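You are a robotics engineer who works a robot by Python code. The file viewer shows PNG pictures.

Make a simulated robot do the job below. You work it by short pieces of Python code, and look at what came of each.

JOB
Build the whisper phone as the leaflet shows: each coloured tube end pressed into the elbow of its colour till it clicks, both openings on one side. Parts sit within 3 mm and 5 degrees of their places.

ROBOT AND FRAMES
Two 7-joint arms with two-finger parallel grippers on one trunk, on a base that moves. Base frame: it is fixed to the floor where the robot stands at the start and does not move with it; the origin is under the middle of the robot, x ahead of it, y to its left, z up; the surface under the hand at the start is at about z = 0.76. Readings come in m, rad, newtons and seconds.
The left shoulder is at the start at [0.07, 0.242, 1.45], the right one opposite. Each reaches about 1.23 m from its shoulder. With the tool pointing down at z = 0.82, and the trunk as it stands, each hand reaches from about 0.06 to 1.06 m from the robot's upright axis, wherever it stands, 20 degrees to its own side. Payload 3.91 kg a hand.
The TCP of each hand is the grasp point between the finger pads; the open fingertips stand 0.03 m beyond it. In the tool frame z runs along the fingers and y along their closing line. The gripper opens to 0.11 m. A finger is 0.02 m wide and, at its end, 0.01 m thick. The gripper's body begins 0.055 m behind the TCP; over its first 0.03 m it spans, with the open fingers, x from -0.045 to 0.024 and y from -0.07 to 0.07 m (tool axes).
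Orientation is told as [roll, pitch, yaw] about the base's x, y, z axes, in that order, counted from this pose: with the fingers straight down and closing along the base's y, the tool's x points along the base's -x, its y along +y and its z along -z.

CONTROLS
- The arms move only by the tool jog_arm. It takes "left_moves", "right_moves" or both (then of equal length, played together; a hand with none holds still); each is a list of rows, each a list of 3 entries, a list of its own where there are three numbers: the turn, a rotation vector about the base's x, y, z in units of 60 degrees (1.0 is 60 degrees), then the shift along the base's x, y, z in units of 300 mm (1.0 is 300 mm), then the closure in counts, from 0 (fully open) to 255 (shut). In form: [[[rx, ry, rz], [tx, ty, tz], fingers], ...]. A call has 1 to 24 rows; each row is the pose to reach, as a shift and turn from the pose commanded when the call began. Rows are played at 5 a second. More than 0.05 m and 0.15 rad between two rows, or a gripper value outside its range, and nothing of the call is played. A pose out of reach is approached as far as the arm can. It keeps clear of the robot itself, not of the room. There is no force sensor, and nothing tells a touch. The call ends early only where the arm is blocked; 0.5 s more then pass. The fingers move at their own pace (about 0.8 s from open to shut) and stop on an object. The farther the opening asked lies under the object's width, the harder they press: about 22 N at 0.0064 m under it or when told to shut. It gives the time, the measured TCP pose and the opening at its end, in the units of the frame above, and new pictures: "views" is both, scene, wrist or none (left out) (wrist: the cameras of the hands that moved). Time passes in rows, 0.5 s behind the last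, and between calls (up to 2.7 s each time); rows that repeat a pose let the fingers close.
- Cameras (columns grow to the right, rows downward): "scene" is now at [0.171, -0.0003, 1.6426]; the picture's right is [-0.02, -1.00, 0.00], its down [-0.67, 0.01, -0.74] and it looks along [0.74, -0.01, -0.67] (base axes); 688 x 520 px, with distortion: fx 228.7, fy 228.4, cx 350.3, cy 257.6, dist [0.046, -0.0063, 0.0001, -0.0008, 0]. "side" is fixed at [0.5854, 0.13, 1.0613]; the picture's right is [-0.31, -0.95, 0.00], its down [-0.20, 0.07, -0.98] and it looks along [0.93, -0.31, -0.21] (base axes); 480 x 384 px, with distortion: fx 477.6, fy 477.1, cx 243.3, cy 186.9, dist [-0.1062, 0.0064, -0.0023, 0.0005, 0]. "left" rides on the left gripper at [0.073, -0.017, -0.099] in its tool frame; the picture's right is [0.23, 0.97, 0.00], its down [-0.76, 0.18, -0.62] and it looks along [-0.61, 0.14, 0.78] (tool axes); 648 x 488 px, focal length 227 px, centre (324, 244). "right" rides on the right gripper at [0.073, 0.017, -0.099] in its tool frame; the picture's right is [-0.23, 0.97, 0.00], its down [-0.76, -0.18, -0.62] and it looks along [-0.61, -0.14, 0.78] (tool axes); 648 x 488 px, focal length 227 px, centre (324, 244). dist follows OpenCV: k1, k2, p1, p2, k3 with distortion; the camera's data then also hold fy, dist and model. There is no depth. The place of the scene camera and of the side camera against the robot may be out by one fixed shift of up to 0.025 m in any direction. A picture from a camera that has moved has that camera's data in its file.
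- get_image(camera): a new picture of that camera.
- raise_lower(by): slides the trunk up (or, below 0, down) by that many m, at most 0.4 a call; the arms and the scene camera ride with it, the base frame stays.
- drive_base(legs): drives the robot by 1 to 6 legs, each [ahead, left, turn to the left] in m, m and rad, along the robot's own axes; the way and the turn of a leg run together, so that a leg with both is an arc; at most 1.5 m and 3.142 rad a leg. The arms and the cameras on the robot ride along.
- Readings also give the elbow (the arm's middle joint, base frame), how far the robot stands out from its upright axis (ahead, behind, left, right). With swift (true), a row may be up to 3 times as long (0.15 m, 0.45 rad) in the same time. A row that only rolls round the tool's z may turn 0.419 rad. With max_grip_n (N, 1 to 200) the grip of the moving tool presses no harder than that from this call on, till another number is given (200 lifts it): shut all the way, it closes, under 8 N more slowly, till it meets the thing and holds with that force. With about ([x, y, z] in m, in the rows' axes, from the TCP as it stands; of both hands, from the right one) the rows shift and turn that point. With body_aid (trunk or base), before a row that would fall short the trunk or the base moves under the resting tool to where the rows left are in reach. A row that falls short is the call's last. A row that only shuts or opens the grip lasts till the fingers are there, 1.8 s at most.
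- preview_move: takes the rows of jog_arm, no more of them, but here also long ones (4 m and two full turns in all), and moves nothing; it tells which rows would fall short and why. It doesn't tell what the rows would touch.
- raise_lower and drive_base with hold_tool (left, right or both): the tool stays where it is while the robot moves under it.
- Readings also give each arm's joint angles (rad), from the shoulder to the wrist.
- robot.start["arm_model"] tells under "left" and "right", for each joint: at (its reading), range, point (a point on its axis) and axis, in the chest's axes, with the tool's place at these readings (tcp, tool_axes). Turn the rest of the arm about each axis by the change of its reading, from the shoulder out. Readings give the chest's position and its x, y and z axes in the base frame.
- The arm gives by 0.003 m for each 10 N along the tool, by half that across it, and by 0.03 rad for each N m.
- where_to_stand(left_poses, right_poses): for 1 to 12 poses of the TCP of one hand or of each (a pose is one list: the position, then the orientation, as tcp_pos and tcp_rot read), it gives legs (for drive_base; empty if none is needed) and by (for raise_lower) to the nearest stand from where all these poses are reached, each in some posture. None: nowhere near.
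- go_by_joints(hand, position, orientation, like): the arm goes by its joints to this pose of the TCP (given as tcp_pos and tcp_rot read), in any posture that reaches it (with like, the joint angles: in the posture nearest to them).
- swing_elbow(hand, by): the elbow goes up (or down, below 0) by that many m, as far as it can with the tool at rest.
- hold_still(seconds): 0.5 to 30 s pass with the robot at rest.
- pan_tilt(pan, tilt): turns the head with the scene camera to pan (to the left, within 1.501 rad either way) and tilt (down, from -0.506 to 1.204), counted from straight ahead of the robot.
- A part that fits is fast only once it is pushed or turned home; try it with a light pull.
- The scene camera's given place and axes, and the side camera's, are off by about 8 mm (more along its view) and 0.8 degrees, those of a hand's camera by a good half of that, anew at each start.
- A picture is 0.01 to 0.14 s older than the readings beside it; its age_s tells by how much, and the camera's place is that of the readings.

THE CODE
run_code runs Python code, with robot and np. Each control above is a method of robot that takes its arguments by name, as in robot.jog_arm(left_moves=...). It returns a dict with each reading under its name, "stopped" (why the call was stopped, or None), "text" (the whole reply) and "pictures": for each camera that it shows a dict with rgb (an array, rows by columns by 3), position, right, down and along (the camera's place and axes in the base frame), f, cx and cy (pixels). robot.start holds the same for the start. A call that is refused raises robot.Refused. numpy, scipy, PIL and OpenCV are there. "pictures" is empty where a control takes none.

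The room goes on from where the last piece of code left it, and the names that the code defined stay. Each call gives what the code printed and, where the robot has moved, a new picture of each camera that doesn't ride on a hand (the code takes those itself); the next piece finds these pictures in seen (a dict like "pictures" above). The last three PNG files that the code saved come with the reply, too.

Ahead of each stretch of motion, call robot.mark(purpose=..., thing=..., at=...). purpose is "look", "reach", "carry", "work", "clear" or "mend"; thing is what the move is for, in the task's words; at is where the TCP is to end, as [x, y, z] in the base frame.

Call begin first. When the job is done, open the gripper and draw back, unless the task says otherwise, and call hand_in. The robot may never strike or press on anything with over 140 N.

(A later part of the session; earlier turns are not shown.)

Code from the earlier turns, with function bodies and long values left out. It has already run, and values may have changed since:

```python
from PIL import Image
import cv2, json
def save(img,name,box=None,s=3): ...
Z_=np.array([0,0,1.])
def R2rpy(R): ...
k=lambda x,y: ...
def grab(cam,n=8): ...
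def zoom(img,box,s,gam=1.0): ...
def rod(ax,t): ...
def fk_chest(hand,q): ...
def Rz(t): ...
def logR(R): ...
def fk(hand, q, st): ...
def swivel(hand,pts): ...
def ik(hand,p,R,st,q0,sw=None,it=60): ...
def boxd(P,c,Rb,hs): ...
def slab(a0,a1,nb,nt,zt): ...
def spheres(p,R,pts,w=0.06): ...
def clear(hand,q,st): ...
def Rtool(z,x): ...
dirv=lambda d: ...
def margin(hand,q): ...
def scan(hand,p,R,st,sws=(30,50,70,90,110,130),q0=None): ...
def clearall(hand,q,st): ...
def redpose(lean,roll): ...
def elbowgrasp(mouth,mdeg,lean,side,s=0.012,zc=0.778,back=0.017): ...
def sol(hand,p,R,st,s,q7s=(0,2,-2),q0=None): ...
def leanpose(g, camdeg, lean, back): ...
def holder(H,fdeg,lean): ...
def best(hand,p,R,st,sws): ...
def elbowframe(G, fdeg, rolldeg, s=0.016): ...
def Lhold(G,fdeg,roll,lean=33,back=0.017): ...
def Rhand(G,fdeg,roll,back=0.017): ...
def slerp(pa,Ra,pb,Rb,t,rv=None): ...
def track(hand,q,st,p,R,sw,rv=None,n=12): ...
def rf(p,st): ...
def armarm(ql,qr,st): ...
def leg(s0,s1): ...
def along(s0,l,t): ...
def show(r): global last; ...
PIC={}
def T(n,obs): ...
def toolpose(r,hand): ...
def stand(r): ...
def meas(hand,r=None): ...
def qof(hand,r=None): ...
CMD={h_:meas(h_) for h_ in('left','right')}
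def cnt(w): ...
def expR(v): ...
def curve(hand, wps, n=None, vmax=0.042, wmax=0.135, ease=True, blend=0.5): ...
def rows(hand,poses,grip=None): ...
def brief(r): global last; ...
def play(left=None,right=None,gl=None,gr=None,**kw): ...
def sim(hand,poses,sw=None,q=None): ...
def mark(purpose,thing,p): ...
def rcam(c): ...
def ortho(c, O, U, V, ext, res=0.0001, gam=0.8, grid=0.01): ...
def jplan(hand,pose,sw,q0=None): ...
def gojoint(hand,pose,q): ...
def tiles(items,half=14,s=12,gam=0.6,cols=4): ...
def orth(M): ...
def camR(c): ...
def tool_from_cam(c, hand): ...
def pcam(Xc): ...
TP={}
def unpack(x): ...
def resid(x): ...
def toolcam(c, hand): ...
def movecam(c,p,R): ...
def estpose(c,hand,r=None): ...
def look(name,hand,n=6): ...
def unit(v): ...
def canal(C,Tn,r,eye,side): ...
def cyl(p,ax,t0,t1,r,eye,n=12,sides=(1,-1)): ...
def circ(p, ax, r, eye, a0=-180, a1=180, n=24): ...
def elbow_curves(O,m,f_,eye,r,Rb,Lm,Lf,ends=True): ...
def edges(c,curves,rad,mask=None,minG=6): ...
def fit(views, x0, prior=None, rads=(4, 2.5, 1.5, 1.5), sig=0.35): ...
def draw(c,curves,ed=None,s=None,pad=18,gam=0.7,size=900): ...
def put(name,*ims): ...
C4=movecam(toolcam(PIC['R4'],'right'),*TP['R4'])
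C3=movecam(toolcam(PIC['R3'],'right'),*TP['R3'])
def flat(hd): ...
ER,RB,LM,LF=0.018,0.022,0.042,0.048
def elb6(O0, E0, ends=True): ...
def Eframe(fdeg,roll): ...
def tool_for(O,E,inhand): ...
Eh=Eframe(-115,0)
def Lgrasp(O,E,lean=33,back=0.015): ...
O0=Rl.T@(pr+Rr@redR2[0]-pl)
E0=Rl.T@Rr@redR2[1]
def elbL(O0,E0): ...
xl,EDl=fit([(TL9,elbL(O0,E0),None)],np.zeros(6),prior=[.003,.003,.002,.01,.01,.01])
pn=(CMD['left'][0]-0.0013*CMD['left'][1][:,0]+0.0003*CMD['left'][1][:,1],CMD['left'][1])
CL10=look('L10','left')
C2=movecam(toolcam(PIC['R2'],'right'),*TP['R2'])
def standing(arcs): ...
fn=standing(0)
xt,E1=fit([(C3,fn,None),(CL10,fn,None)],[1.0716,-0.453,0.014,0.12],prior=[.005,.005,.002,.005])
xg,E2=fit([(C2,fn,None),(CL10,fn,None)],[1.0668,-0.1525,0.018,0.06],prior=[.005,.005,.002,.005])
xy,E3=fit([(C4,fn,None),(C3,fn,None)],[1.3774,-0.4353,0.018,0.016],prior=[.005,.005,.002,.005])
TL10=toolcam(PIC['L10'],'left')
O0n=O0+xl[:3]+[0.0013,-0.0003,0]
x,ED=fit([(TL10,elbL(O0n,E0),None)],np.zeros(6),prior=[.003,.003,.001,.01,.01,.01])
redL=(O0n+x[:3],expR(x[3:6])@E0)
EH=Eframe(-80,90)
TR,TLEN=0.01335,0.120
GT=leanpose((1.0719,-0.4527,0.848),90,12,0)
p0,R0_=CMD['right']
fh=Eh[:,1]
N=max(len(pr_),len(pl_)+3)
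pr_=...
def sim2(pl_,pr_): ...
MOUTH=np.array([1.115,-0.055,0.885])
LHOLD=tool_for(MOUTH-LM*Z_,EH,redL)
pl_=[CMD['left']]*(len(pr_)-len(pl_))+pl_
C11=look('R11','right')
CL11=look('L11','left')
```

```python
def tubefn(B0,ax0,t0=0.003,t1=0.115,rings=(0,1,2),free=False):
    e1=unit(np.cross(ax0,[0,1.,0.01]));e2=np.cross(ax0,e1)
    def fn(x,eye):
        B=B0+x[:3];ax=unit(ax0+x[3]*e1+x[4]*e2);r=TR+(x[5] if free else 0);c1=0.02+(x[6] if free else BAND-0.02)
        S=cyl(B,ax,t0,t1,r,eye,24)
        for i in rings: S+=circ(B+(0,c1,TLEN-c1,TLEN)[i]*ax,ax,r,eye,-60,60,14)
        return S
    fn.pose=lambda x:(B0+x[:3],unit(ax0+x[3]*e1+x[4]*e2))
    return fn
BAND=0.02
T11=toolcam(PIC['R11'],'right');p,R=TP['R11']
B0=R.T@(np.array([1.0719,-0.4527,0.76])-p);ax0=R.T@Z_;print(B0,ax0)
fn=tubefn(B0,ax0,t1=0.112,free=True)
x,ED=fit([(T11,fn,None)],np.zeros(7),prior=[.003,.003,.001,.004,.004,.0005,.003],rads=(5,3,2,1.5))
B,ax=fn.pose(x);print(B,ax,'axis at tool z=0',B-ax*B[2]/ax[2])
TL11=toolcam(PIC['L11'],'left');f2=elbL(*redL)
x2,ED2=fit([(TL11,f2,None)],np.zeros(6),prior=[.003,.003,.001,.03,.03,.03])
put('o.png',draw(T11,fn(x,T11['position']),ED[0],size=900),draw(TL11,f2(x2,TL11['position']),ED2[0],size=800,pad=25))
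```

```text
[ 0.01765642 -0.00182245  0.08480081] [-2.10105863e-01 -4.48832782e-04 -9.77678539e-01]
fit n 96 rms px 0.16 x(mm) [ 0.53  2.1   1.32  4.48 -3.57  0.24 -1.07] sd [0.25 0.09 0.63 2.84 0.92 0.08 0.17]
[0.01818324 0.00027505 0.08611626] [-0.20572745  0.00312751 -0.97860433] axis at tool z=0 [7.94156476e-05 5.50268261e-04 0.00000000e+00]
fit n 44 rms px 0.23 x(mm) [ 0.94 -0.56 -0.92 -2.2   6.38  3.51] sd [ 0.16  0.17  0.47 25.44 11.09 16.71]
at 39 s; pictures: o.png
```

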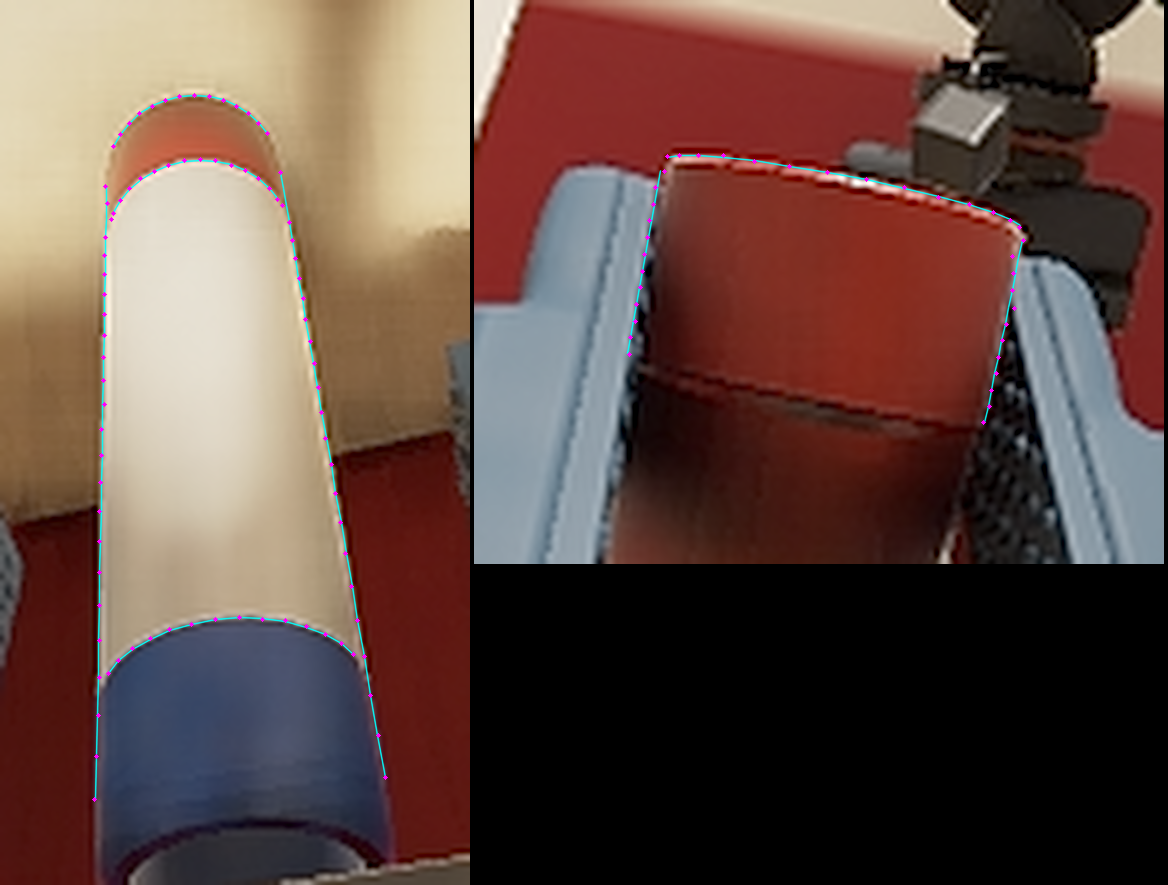

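```python
play(right=[CMD['right']],gr=255)
C12=look('R12','right');T12=toolcam(PIC['R12'],'right')
TR=0.0135;BAND=0.0195
fn=tubefn(B,ax,t1=0.055)
x,ED=fit([(T12,fn,None)],np.zeros(5),prior=[.002,.002,.001,.01,.01])
tubeR=fn.pose(x);print(tubeR)
put('o.png',draw(T12,fn(x,T12['position']),ED[0],size=900,pad=40))
def tubepose(Bw,az,inhand,axw=Z_):
    # tool pose with the tube's bottom at Bw, its axis along axw, camera toward az
    Ft=Rtool(inhand[1],[1,0,0]);Fw=Rtool(axw,dirv(az));R=Fw@Ft.T;return Bw-R@inhand[0],R
pL,RL=TP['L11'];redL=(redL[0]+x2[:3]*0.7,redL[1]);Mw=pL+RL@(redL[0]+LM*redL[1][:,0]);mw=RL@redL[1][:,0];print(Mw,mw)
HT=tubepose(Mw+0.010*Z_,178,tubeR)
path=curve('right',[(GT[0]+[0,0.012,0.04],GT[1]),tubepose(np.array([1.06,-0.33,0.88]),115,tubeR),tubepose(np.array([1.085,-0.13,0.915]),168,tubeR),HT],vmax=0.036,blend=0.6)
for sw in (None,45,60): sim('right',path,sw)
print(robot.preview_move(right_moves=rows('right',path))['text'])
```

```text
t 40.2 stopped: None stand [ 0.785  0.31  -0.598  1.449]
  left [ 1.1137 -0.0435  0.86  ] err [ 1.  -0.3 -0.2] [ 0.05 -0.07 -0.01] w 0.0353 q [ 0.127  0.396 -1.194  1.58  -2.532 -0.932 -0.394] sw 34 clr 0.024 table
  right [ 1.0734 -0.4531  0.8471] err [ 1.5 -0.4 -0.9] [ 0.14  0.06 -0.03] w 0.0262 q [ 0.145  0.714 -0.33   1.728  0.515 -1.562  1.323] sw 53 clr 0.03 wall
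["right joints allow a turn about the tool's z of: [2.618, -4.712]"]
fit n 94 rms px 0.25 x(mm) [ 0.54 -0.55 -0.93  0.41 -1.65] sd [0.09 0.06 0.39 2.67 1.35]
(array([ 0.01872731, -0.00027134,  0.08518971]), array([-0.2053272 ,  0.00477765, -0.97868172]))
[ 1.11585071 -0.05524412  0.8848239 ] [-0.00254016 -0.00287028  0.99999265]
sim 16 rows; clr 0.036 wall margin 0.17 arm-arm 0.155 sw 49 [ 0.28  0.68 -0.84  2.32  0.59 -1.71  0.53]
sim 16 rows; clr 0.036 wall margin 0.17 arm-arm 0.155 sw 45 [ 0.22  0.64 -0.78  2.32  0.56 -1.75  0.48]
sim 16 rows; clr 0.036 wall margin 0.17 arm-arm 0.155 sw 60 [ 0.47  0.78 -1.06  2.32  0.67 -1.6   0.68]
every row is in reach
at 40 s; pictures: scene, side, o.png
```

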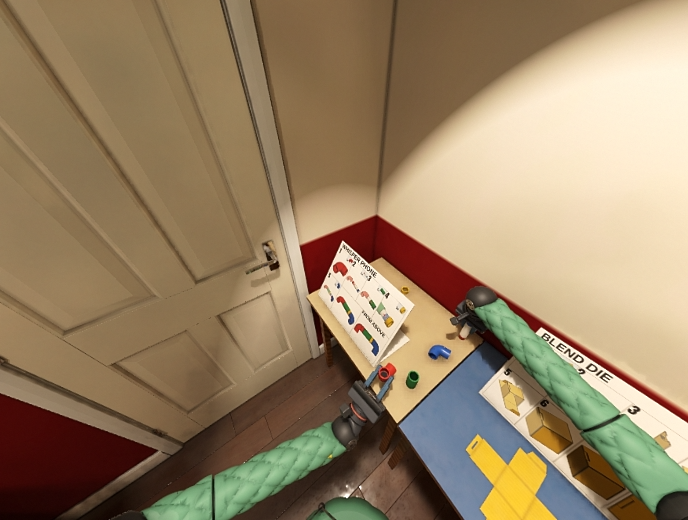

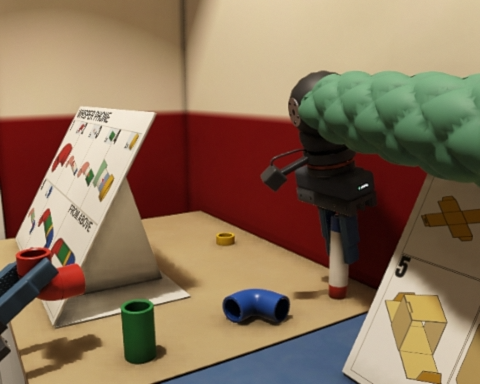

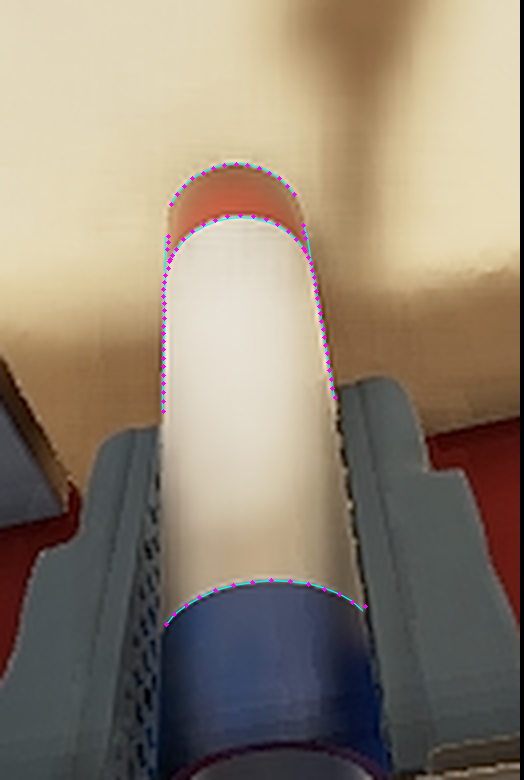

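```python
mark('carry','tube (red end to the red elbow)',HT[0])
play(right=path)
C13=look('R13','right');CL13=look('L13','left');PIC['D13']=grab('side',8)
save(C13['rgb'],'r.png',(200,80,450,320),s=4);save(CL13['rgb'],'l.png',(200,40,450,300),s=4)
```

```text
t 43.8 stopped: None stand [ 0.785  0.312 -0.598  1.45 ]
  left [ 1.1136 -0.0436  0.86  ] err [ 0.9 -0.4 -0.2] [-0.01 -0.05  0.09] w 0.0353 q [ 0.127  0.394 -1.194  1.58  -2.532 -0.929 -0.396] sw 33 clr 0.025 table
  right [ 1.1158 -0.0573  0.9826] err [-0.9 -1.9  0.6] [-0.05 -0.01 -0.2 ] w 0.0262 q [ 0.276  0.691 -0.833  2.337  0.593 -1.717  0.532] sw 49 clr 0.097 blend
["right joints allow a turn about the tool's z of: [2.967, -4.538]"]
at 44 s; pictures: scene, side, r.png, l.png
```

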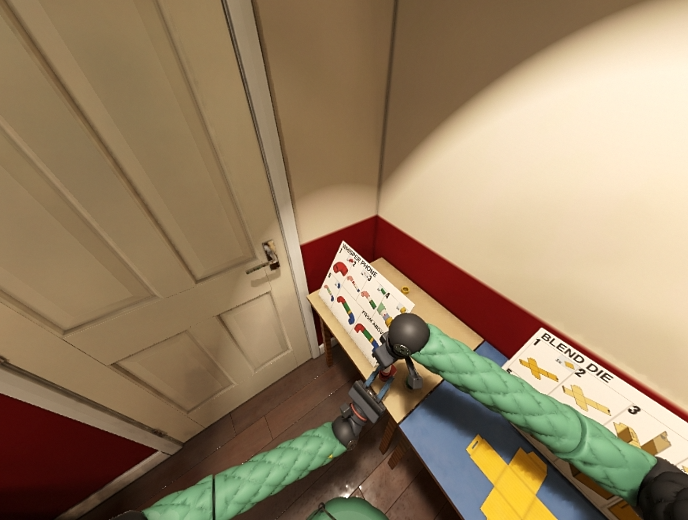

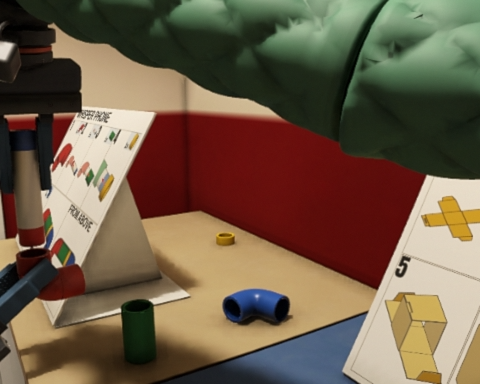

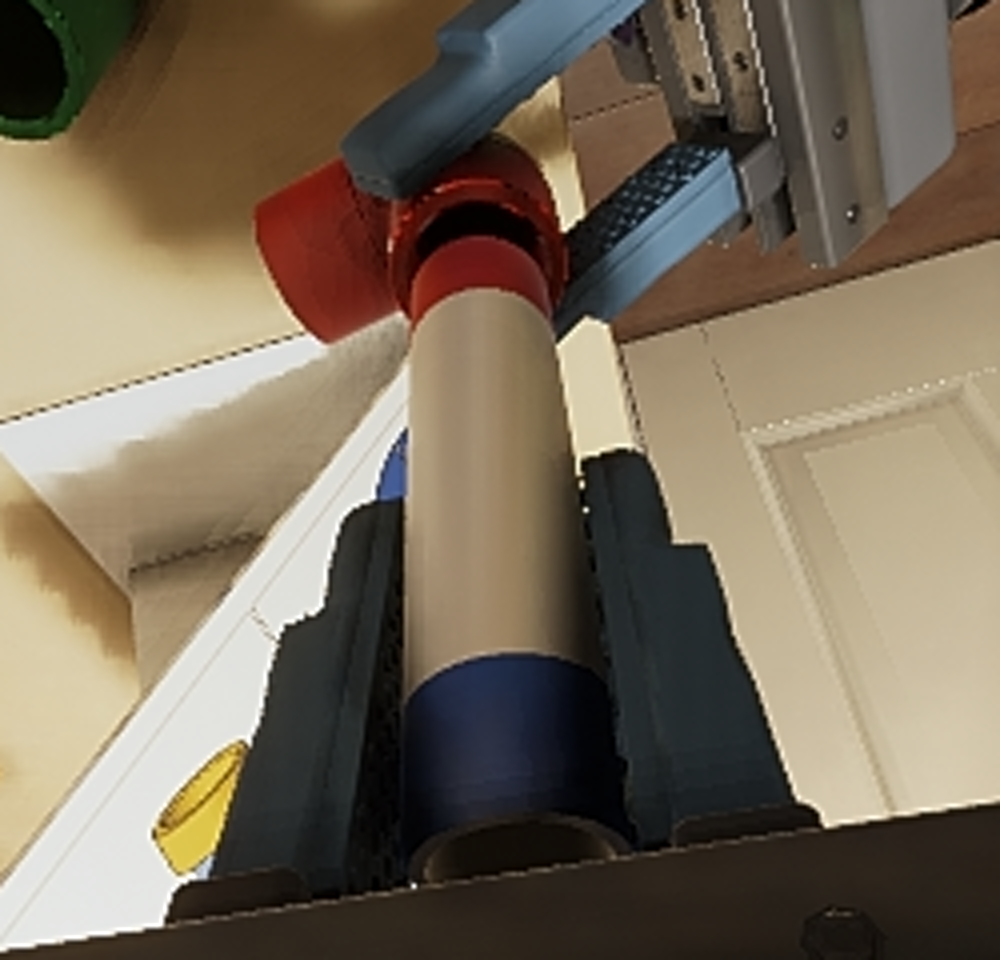

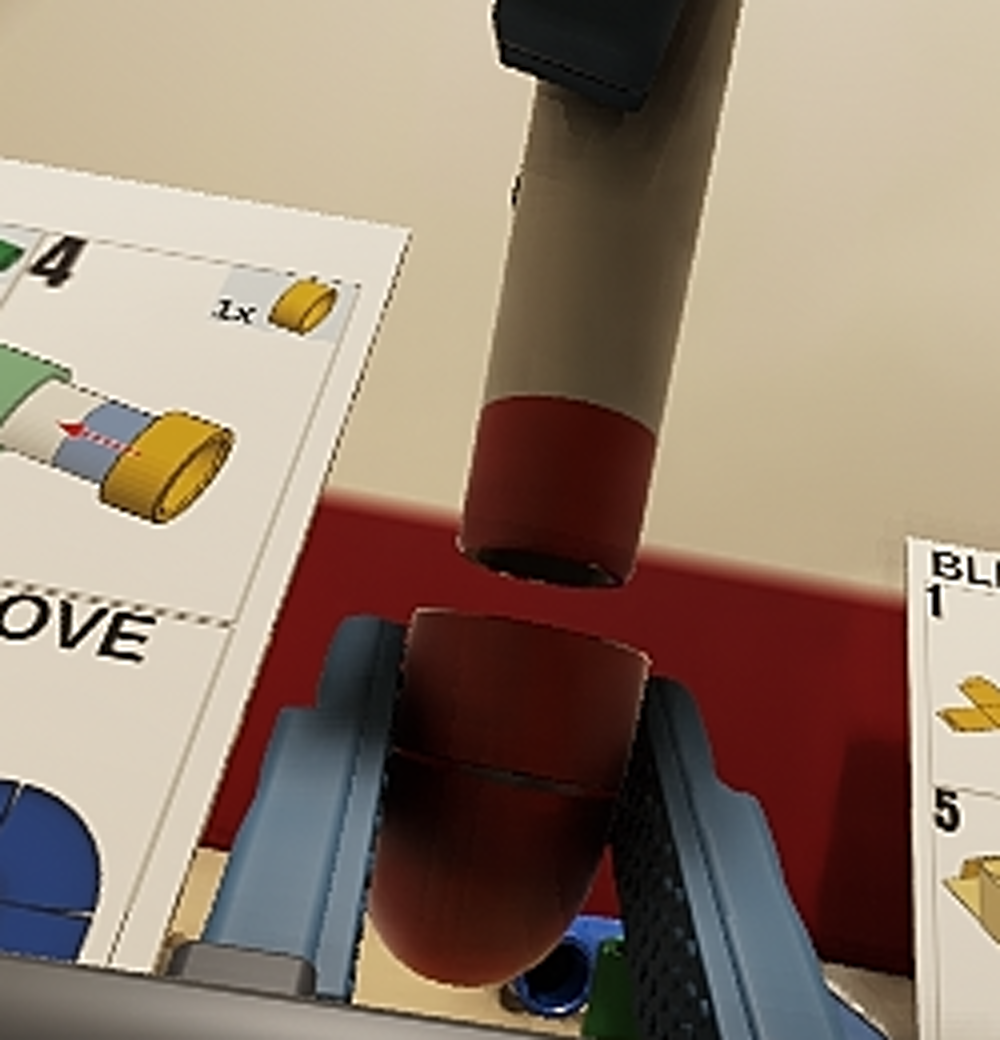

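```python
def polymask(*polys):
    m=np.zeros((488,648),np.uint8)
    for p in polys: cv2.fillPoly(m,[np.int32(np.round(p))],1)
    return m.astype(bool)
zr=lambda pts:np.array(pts)/4+[200,80];zl=lambda pts:np.array(pts)/4+[200,40]
pL,RL=TP['L13'];pR,RR=TP['R13']
Ow,Ew=pL+RL@redL[0],RL@redL[1];Bw,aw=pR+RR@tubeR[0],RR@tubeR[1]
def world(x):
    E=expR(x[3:6])@Ew;Mo=Ow+LM*Ew[:,0]+x[:3];return Mo-LM*E[:,0],E,Bw+x[6:9],unit(aw+[x[9],x[10],0])
def camshift(S,x,piv,eye): return [(s-piv)@expR(x[3:]).T+piv+x[:3] for s in S]
def fR(x,eye):
    O,E,B,ax=world(x);m,f_=E[:,0],E[:,1]
    S=cyl(B,ax,0.003,0.052,TR,eye,16)
    for t in(0,BAND,TLEN-BAND): S+=circ(B+t*ax,ax,TR,eye,-60,60,12)
    S+=circ(O+LM*m,m,ER,eye,62,115,8)+circ(O+LM*m,m,ER,eye,-115,-62,8)
    S+=cyl(O,f_,0.030,LF-.002,ER,eye,8)+circ(O+LF*f_,f_,ER,eye,-70,70,12)
    return S
def fL(x,eye):
    O,E,B,ax=world(x);m=E[:,0]
    S=cyl(B,ax,0.006,0.055,TR,eye,20)+circ(B+BAND*ax,ax,TR,eye,-65,65,12)+circ(B,ax,TR,eye,120,240,10)
    S+=circ(O+LM*m,m,ER,eye,-75,75,16)+cyl(O,m,RB+.001,LM-.001,ER,eye,10)
    return camshift(S,x[11:17],Bw,eye)
x,ED=fit([(C13,fR,None),(CL13,fL,None)],np.zeros(17),prior=[.003]*3+[.01]*3+[.002]*3+[.005]*2+[.0012]*3+[.003]*3,rads=(4,2.5,1.5,1.2))
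O,E,B,ax=world(x);Mo=O+LM*E[:,0];gap=(B-Mo)@E[:,0]
print('mouth',Mo,'m',E[:,0],'f az',np.degrees(np.arctan2(E[1,1],E[0,1])),'tube',B,ax,'gap',gap,'offset',(B-Mo-gap*E[:,0])*1e3)
put('o.png',draw(C13,fR(x,C13['position']),ED[0],size=1000,gam=0.55),draw(CL13,fL(x,CL13['position']),ED[1],size=1000,gam=0.55))
save(zoom(PIC['D13']['f32'],(0,180,100,310),1,0.55),'d.png',s=8)
```

```text
fit n 227 rms px 0.29 x(mm) [-1.35 -2.   -0.16 -7.95 -3.34 -0.65  0.15 -0.03 -0.74  6.12 -2.78  1.02
 -0.32  0.33  5.66  0.03 -0.05] sd [0.18 0.09 0.29 3.28 4.78 5.44 0.14 0.07 0.3  2.02 1.29 0.17 0.28 0.31
 2.65 2.04 3.  ]
mouth [ 1.11446871 -0.05700691  0.88422368] m [-0.00506163  0.00574926  0.99997066] f az -79.9557982083517 tube [ 1.11466739 -0.05772661  0.89524244] [ 0.00619551 -0.00198176  0.99997884] gap 0.011013291654498908 offset [ 0.25442527 -0.78301807  0.00578975]
at 44 s; pictures: o.png, d.png
```

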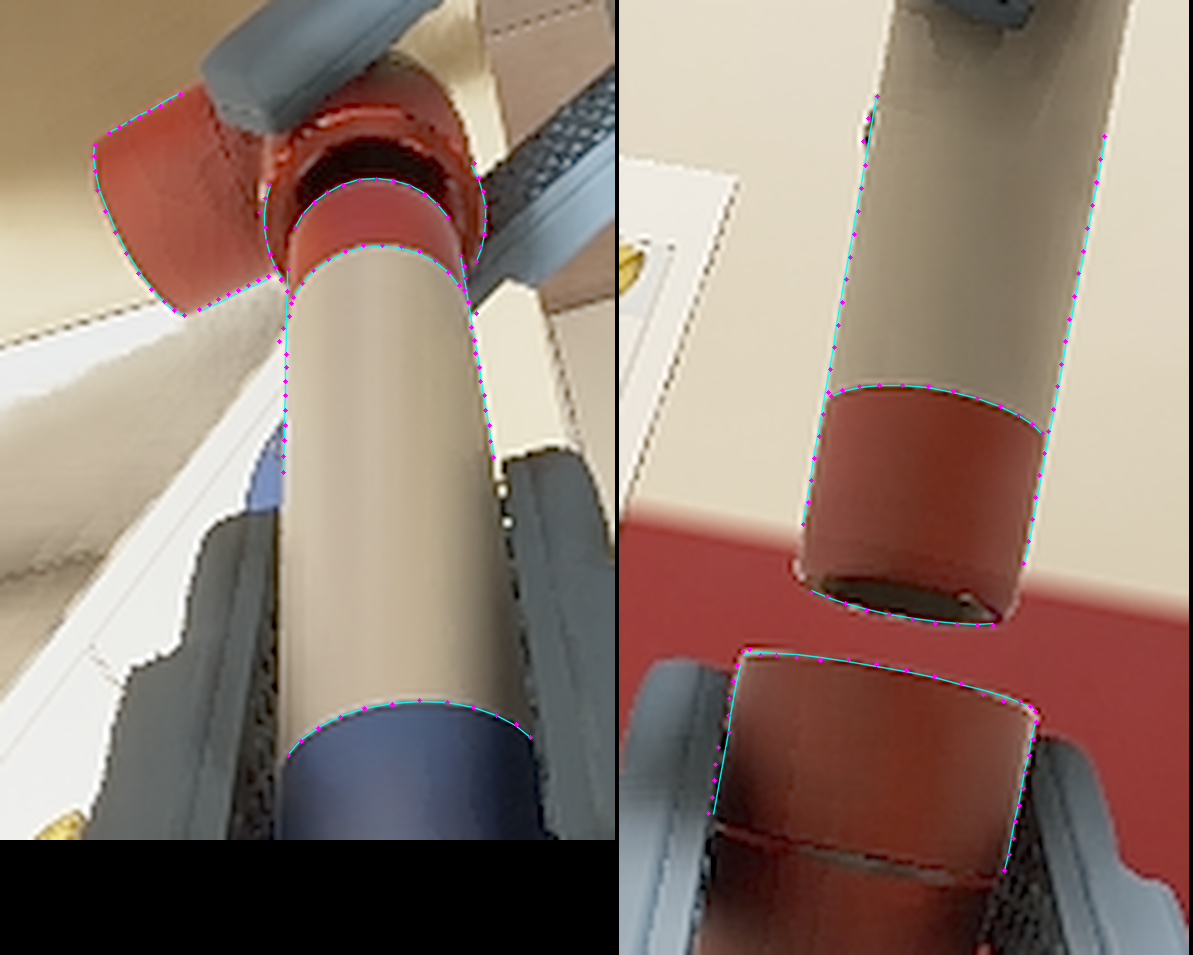

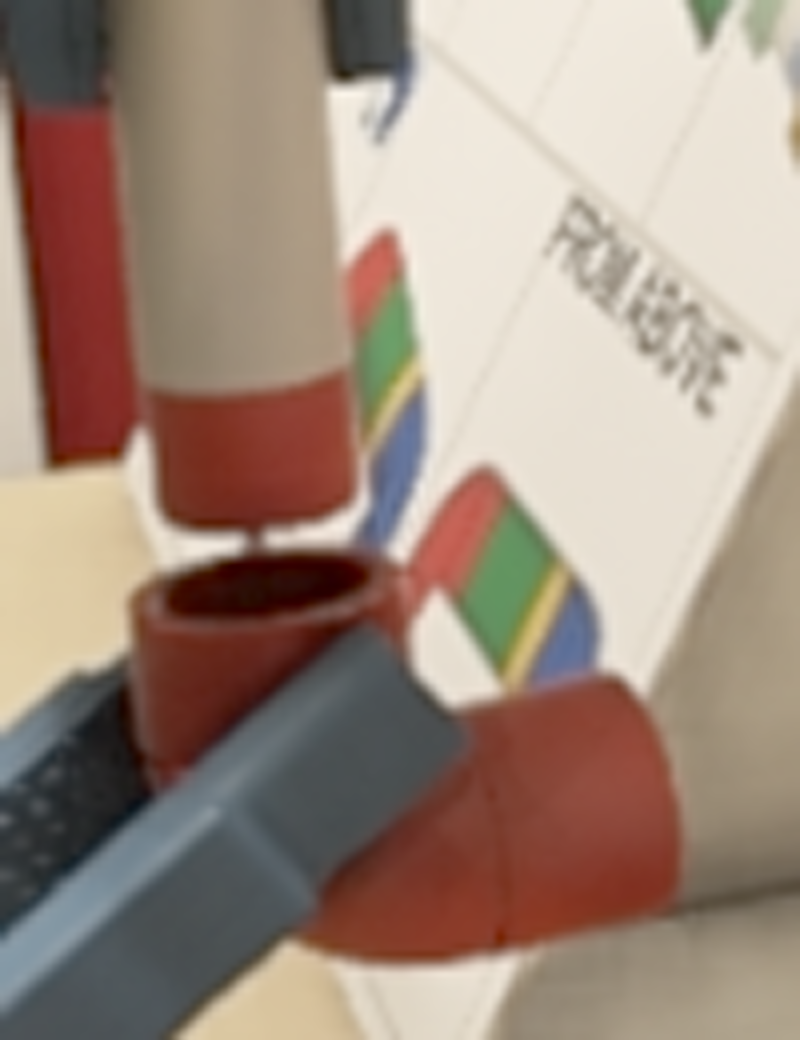

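```python
redL_=(RL.T@(O-pL),RL.T@E);X13=x.copy()
def shifted(hand,d,rv=(0,0,0),about=None):
    p,R=CMD[hand];Q=expR(rv);c=p if about is None else about
    return c+Q@(p-c)+np.array(d,float),Q@R
rv=np.cross(ax,E[:,0])*0.5
base=shifted('right',[-0.0002,0.0004,0],rv,B)
path=[(base[0]-d*Z_,base[1]) for d in(0.003,0.007,0.011,0.015,0.019)]
mark('work','tube (press its red end into the red elbow)',base[0]-0.034*Z_)
play(right=path)
def band_state(tag):
    global C_,CL_
    C_=look('R'+tag,'right');CL_=look('L'+tag,'left');PIC['D'+tag]=grab('side',6)
    put('o.png',zoom(C_['f32'],(250,90,390,300),4,0.6),zoom(CL_['f32'],(270,80,400,290),4,0.6),zoom(PIC['D'+tag]['f32'],(0,180,100,320),6,0.6))
band_state('14')
```

```text
t 45.3 stopped: None stand [ 0.785  0.312 -0.598  1.45 ]
  left [ 1.113  -0.0431  0.8607] err [0.3 0.1 0.5] [0.09 0.06 0.07] w 0.0353 q [ 0.127  0.396 -1.192  1.58  -2.532 -0.934 -0.394] sw 34 clr 0.026 table
  right [ 1.1167 -0.0541  0.9631] err [0.7 0.6 0.1] [-0.28  0.21 -0.23] w 0.0262 q [ 0.26   0.688 -0.852  2.314  0.555 -1.686  0.525] sw 49 clr 0.1 blend
["right joints allow a turn about the tool's z of: [2.793, -4.538]"]
at 45 s; pictures: scene, side, o.png
```

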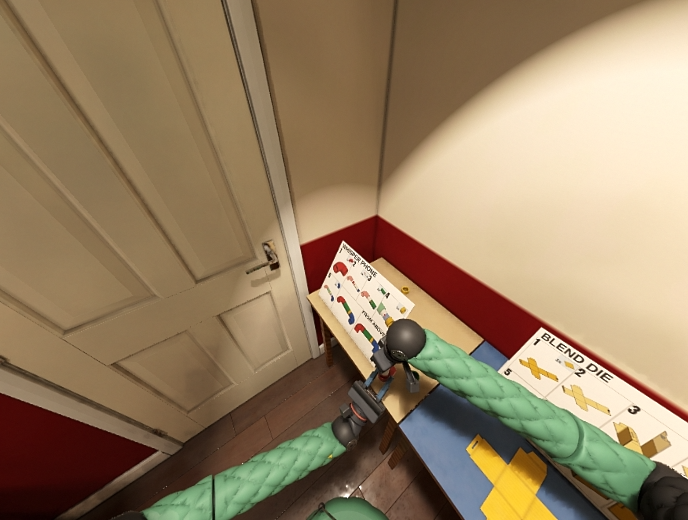

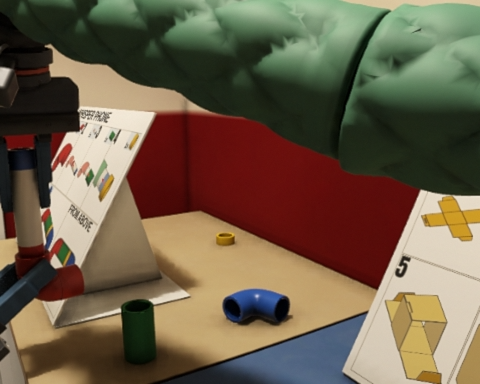

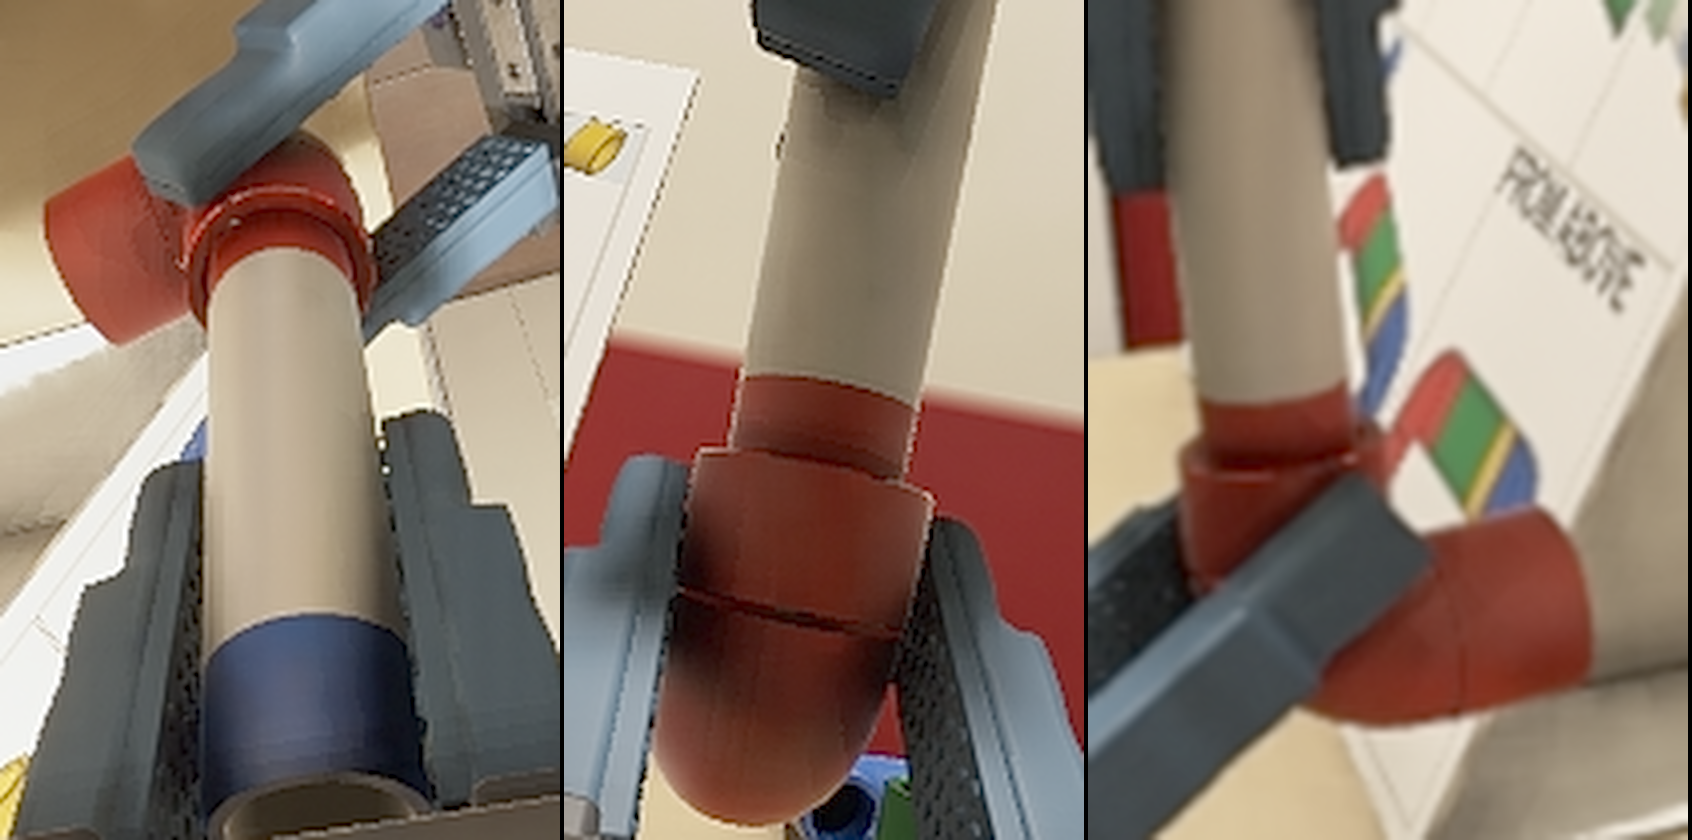

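```python
def depthL(name,ins0):
    T_=toolcam(PIC[name],'left');O,E=redL_;m=E[:,0];Mo=O+LM*m
    def fn(x,eye):
        S=circ(Mo+x[0]*m+[0,x[3],0],m,ER,eye,-75,75,18);B=Mo+(x[0]-x[1])*m+[0,x[2],0]
        S+=cyl(B,m,0.026,0.05,TR,eye,10)
        if ins0<0.0185: S+=circ(B+BAND*m,m,TR,eye,-65,65,14)
        return S
    x,ED=fit([(T_,fn,None)],[0,ins0,0,0],prior=[.004,.006,.002,.002],rads=(4,2.5,1.5));return x
depthL('L14',0.008)
p0=CMD['right']
path=[(p0[0]-d*Z_,p0[1]) for d in(0.003,0.006,0.009,0.012,0.0145,0.017)]
play(right=path);band_state('15')
```

```text
fit n 56 rms px 0.31 x(mm) [ 0.34  7.94 -1.39 -1.41] sd [0.06 0.08 0.07 0.28]
t 46.8 stopped: None stand [ 0.785  0.312 -0.598  1.45 ]
  left [ 1.1133 -0.0424  0.8572] err [ 0.6  0.8 -3. ] [0.18 0.21 0.09] w 0.0353 q [ 0.126  0.396 -1.194  1.576 -2.531 -0.932 -0.393] sw 34 clr 0.024 table
  right [ 1.1158 -0.0552  0.9502] err [-0.2 -0.5  4.2] [-0.01  0.03 -0.12] w 0.0262 q [ 0.246  0.691 -0.855  2.295  0.545 -1.655  0.517] sw 49 clr 0.099 leaf
["right joints allow a turn about the tool's z of: [2.793, -4.538]"]
at 47 s; pictures: scene, side, o.png
```

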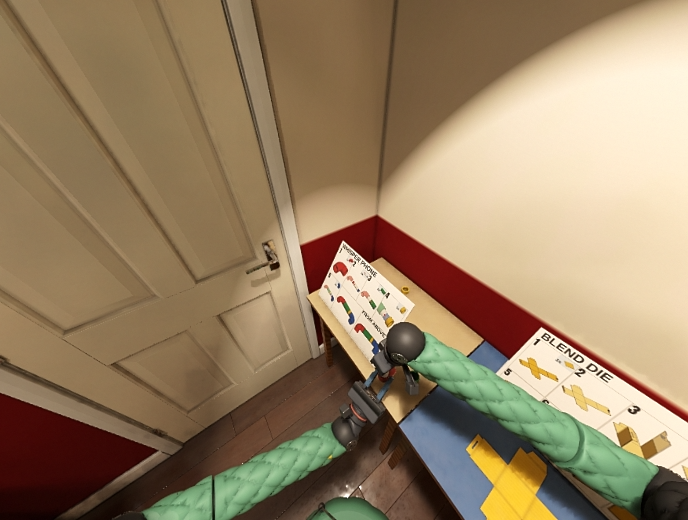

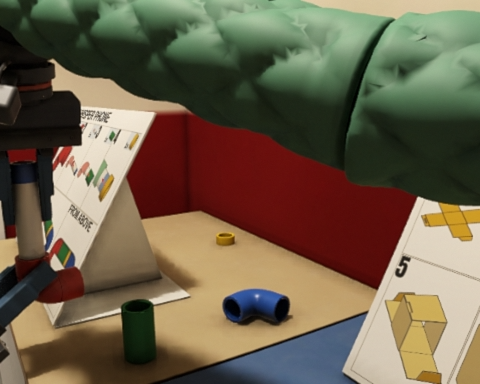

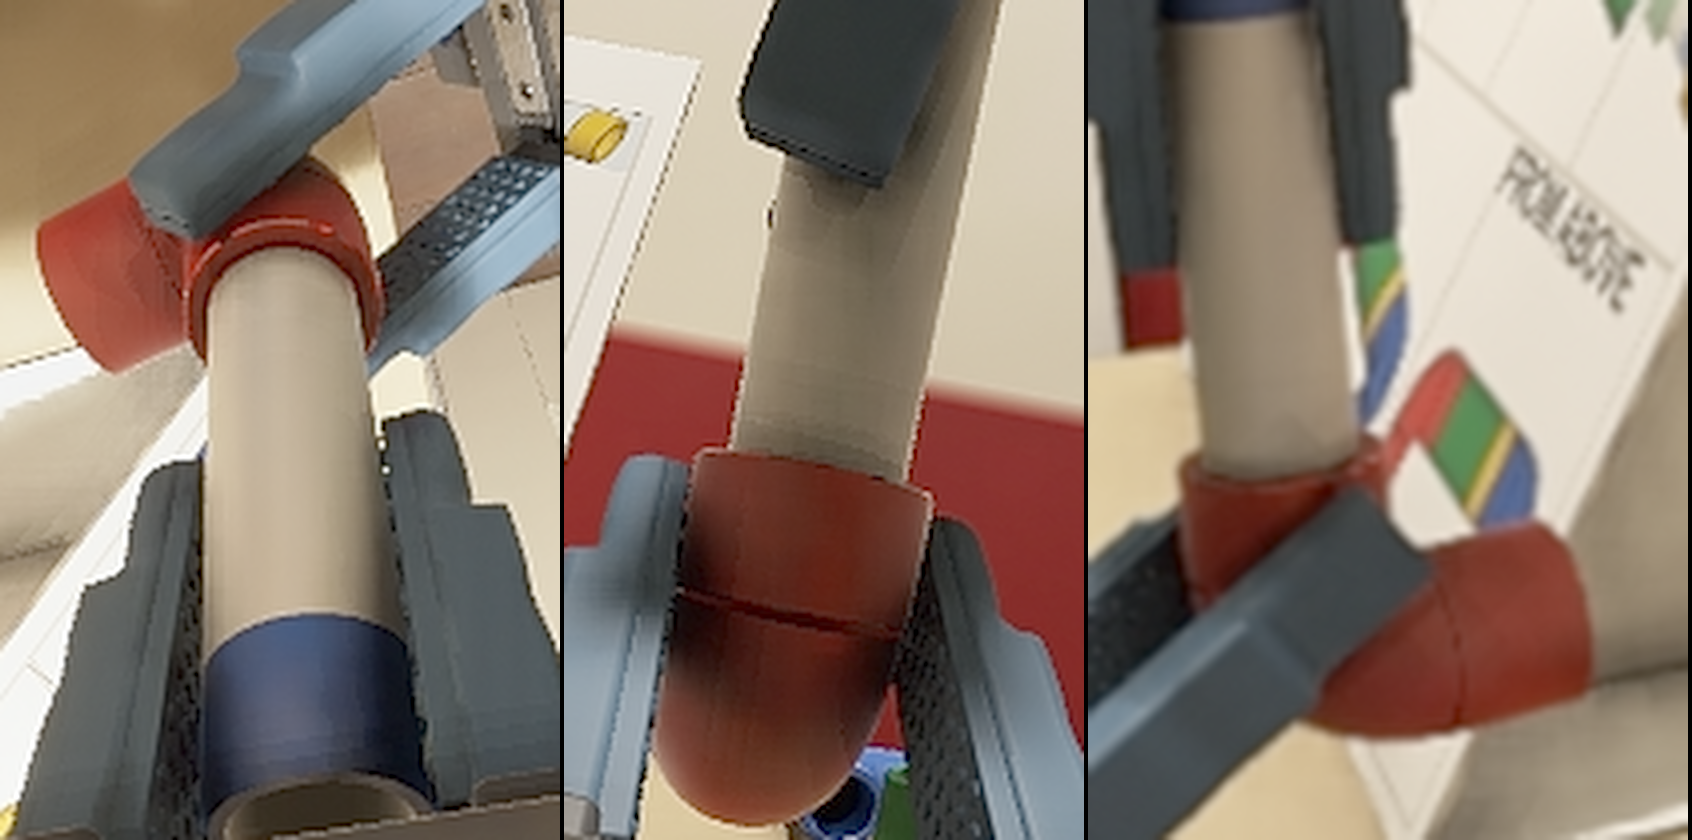

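```python
def fingeredge(name,rname):
    T_=toolcam(PIC[name],'left');pL,RL=TP[name];pR,RR=TP[rname];m=redL_[1][:,0]
    t=np.linspace(-0.008,0.008,12)[:,None]
    res=[]
    for yy in(0.0131+0.0105,):
        Pt=np.array([0,yy,0.0293])+t*np.array([1.,0,0]);P0=(pR+Pt@RR.T-pL)@RL
        x,ED=fit([(T_,lambda x,eye:[P0+x[0]*m],None)],[0.],rads=(5,3,2))
        res.append((P0.mean(0)+x[0]*m-redL_[0])@m)
    return res
im14=cv2.cvtColor(PIC['L14']['rgb'],cv2.COLOR_RGB2GRAY);im15=cv2.cvtColor(PIC['L15']['rgb'],cv2.COLOR_RGB2GRAY)
Image.fromarray(tiles([(PIC['L13'],360,66.5),(PIC['L14'],351.5,103.5),(PIC['L15'],348.5,126.5)],half=18,s=11,gam=0.6,cols=3)).save('t.png')
def sidev(tag):
    im=PIC['D'+tag]['f32'];out=[]
    for (x0,x1,y0,y1) in((18,30,140,190),(55,70,290,312)):
        pr=im[y0:y1,x0:x1].mean(1);gd=np.linalg.norm(np.diff(pr,axis=0),axis=1)
        if y0==140: gd=np.maximum(np.diff(pr[:,0]),0)*(pr[:-1,2]>pr[:-1,0]*0.75)
        j=np.argmax(gd);w=gd[max(0,j-2):j+3];out.append(y0+.5+np.arange(max(0,j-2),max(0,j-2)+len(w))@w/w.sum())
    return np.round(out,2)
for t in('13','14','15'): print(t,sidev(t),np.round(TP['R'+t][0][2]-TP['L'+t][0][2],4),np.round(TP['R'+t][0][2],4),np.round(TP['L'+t][0][2],4))
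def redinR(name,ins0):
    T_=toolcam(PIC[name],'right');pR,RR=TP['R13'];O,E,B,ax=world(X13);Bt,at=RR.T@(B-pR),RR.T@ax;Et=RR.T@E
    def fn(x,eye):
        B=Bt+x[0]*at;S=circ(B+(TLEN-BAND)*at,at,TR,eye,-60,60,12)
        f_=unit(expR(at*x[4])@(Et[:,1]-at*(Et[:,1]@at)));Mo=B+x[1]*at+[x[2],x[3],0];O=Mo-LM*at
        return S+circ(Mo,at,ER,eye,62,115,8)+circ(Mo,at,ER,eye,-115,-62,8)+cyl(O,f_,0.030,LF-.002,ER,eye,8)+circ(O+LF*f_,f_,ER,eye,-70,70,12)
    return fit([(T_,fn,None)],[0,ins0,0,0,0],prior=[.003,.005,.0002,.0005,.02])[0]
redinR('R14',0.008);redinR('R15',0.02);
```

```text
13 [150.14 299.19] 0.1238 0.9832 0.8594
14 [169.12 299.33] 0.1037 0.963 0.8593
15 [182.93 301.97] 0.0925 0.9498 0.8573
fit n 61 rms px 0.31 x(mm) [ 0.02  7.46 -0.05  0.02  1.32] sd [0.07 0.36 0.18 0.1  4.73]
fit n 61 rms px 0.32 x(mm) [ 0.03 19.01 -0.03  0.29 -6.41] sd [0.07 0.35 0.18 0.1  4.97]
at 47 s; pictures: t.png
```

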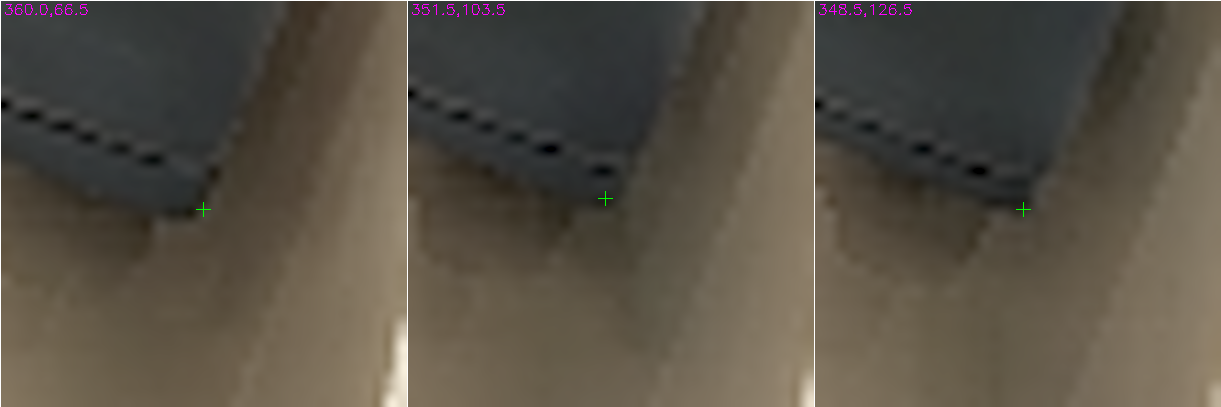

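```python
p0=CMD['right']
play(right=[(p0[0]-d*Z_,p0[1]) for d in(0.002,0.004)]);band_state('16')
for t in('15','16'): print(t,sidev(t),np.round(TP['R'+t][0][2]-TP['L'+t][0][2],4))
redinR('R16',0.02);depthL('L15',0.02);depthL('L16',0.02)
Image.fromarray(tiles([(PIC['L15'],348.5,126.5),(PIC['L16'],348.5,126.5)],half=18,s=11,gam=0.6,cols=2)).save('t.png')
```

```text
t 47.5 stopped: None stand [ 0.785  0.312 -0.598  1.45 ]
  left [ 1.1129 -0.0424  0.8554] err [ 0.2  0.8 -4.8] [0.41 0.19 0.11] w 0.0353 q [ 0.126  0.396 -1.194  1.574 -2.531 -0.93  -0.393] sw 34 clr 0.024 table
  right [ 1.1148 -0.0557  0.9482] err [-1.2 -1.   6.2] [ 0.16 -0.03 -0.08] w 0.0262 q [ 0.243  0.693 -0.853  2.295  0.546 -1.649  0.517] sw 49 clr 0.099 leaf
["right joints allow a turn about the tool's z of: [2.793, -4.538]"]
15 [182.93 301.97] 0.0925
16 [184.69 303.29] 0.0931
fit n 61 rms px 0.31 x(mm) [ 0.04 19.   -0.02  0.27 -5.86] sd [0.07 0.35 0.18 0.1  4.93]
fit n 42 rms px 0.32 x(mm) [ 0.41 20.   -1.14 -1.13] sd [0.06 6.   0.06 0.26]
fit n 42 rms px 0.34 x(mm) [ 0.39 20.   -1.12 -1.3 ] sd [0.06 6.   0.06 0.28]
at 48 s; pictures: scene, side, o.png, t.png
```

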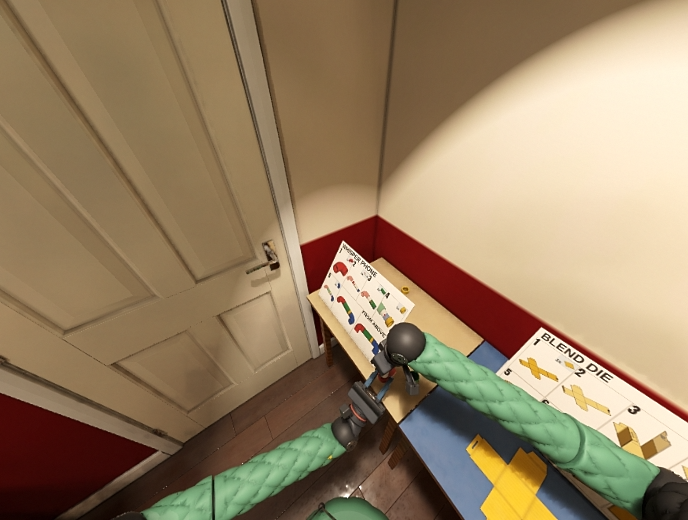

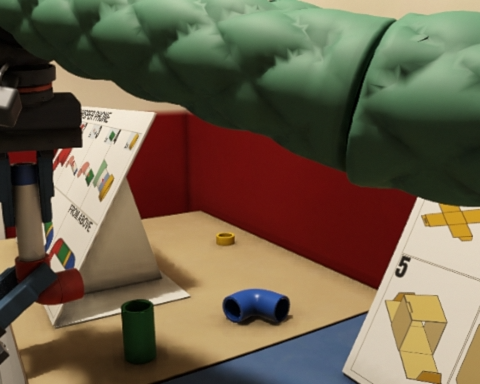

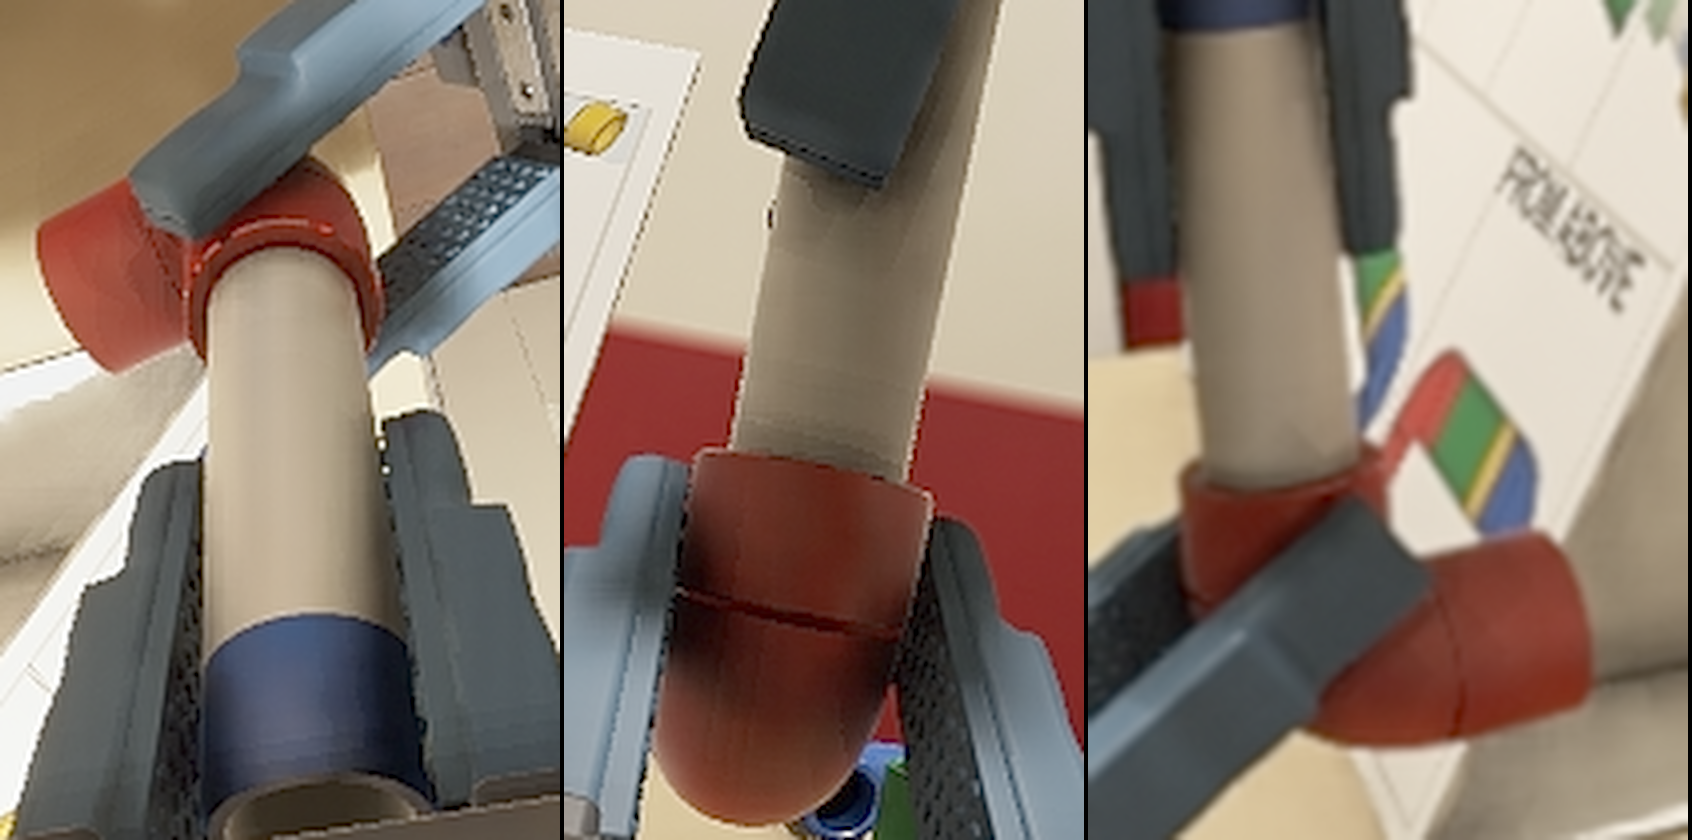

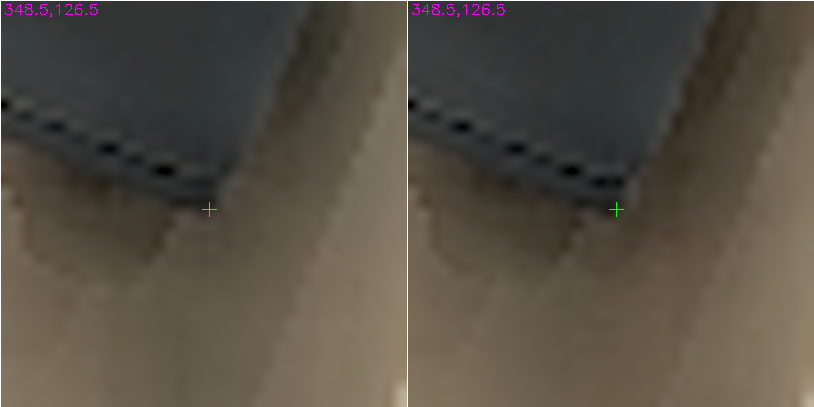

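```python
p0=CMD['right']
play(right=[(p0[0]+d*Z_,p0[1]) for d in(0.004,0.008,0.011,0.0138)]);band_state('17')
for t in('14','16','17'): print(t,sidev(t),np.round(TP['R'+t][0][2]-TP['L'+t][0][2],4))
redinR('R17',0.019)
Image.fromarray(tiles([(PIC['L16'],348.5,126.5),(PIC['L17'],348.5,126.5)],half=18,s=11,gam=0.6,cols=2)).save('t.png')
```

```text
t 48.7 stopped: None stand [ 0.785  0.312 -0.598  1.45 ]
  left [ 1.1138 -0.0444  0.862 ] err [ 1.1 -1.2  1.8] [-0.11  0.22 -0.05] w 0.0353 q [ 0.127  0.394 -1.192  1.583 -2.529 -0.932 -0.393] sw 33 clr 0.027 table
  right [ 1.1148 -0.0567  0.9559] err [-1.2 -2.   0.1] [-0.45  0.11 -0.21] w 0.0262 q [ 0.251  0.691 -0.853  2.302  0.545 -1.669  0.518] sw 49 clr 0.101 blend
["right joints allow a turn about the tool's z of: [2.793, -4.538]"]
14 [169.12 299.33] 0.1037
16 [184.69 303.29] 0.0931
17 [177.94 297.1 ] 0.0932
fit n 61 rms px 0.29 x(mm) [ 0.03 18.95 -0.    0.24 -5.81] sd [0.07 0.33 0.18 0.1  4.84]
at 49 s; pictures: scene, side, o.png, t.png
```

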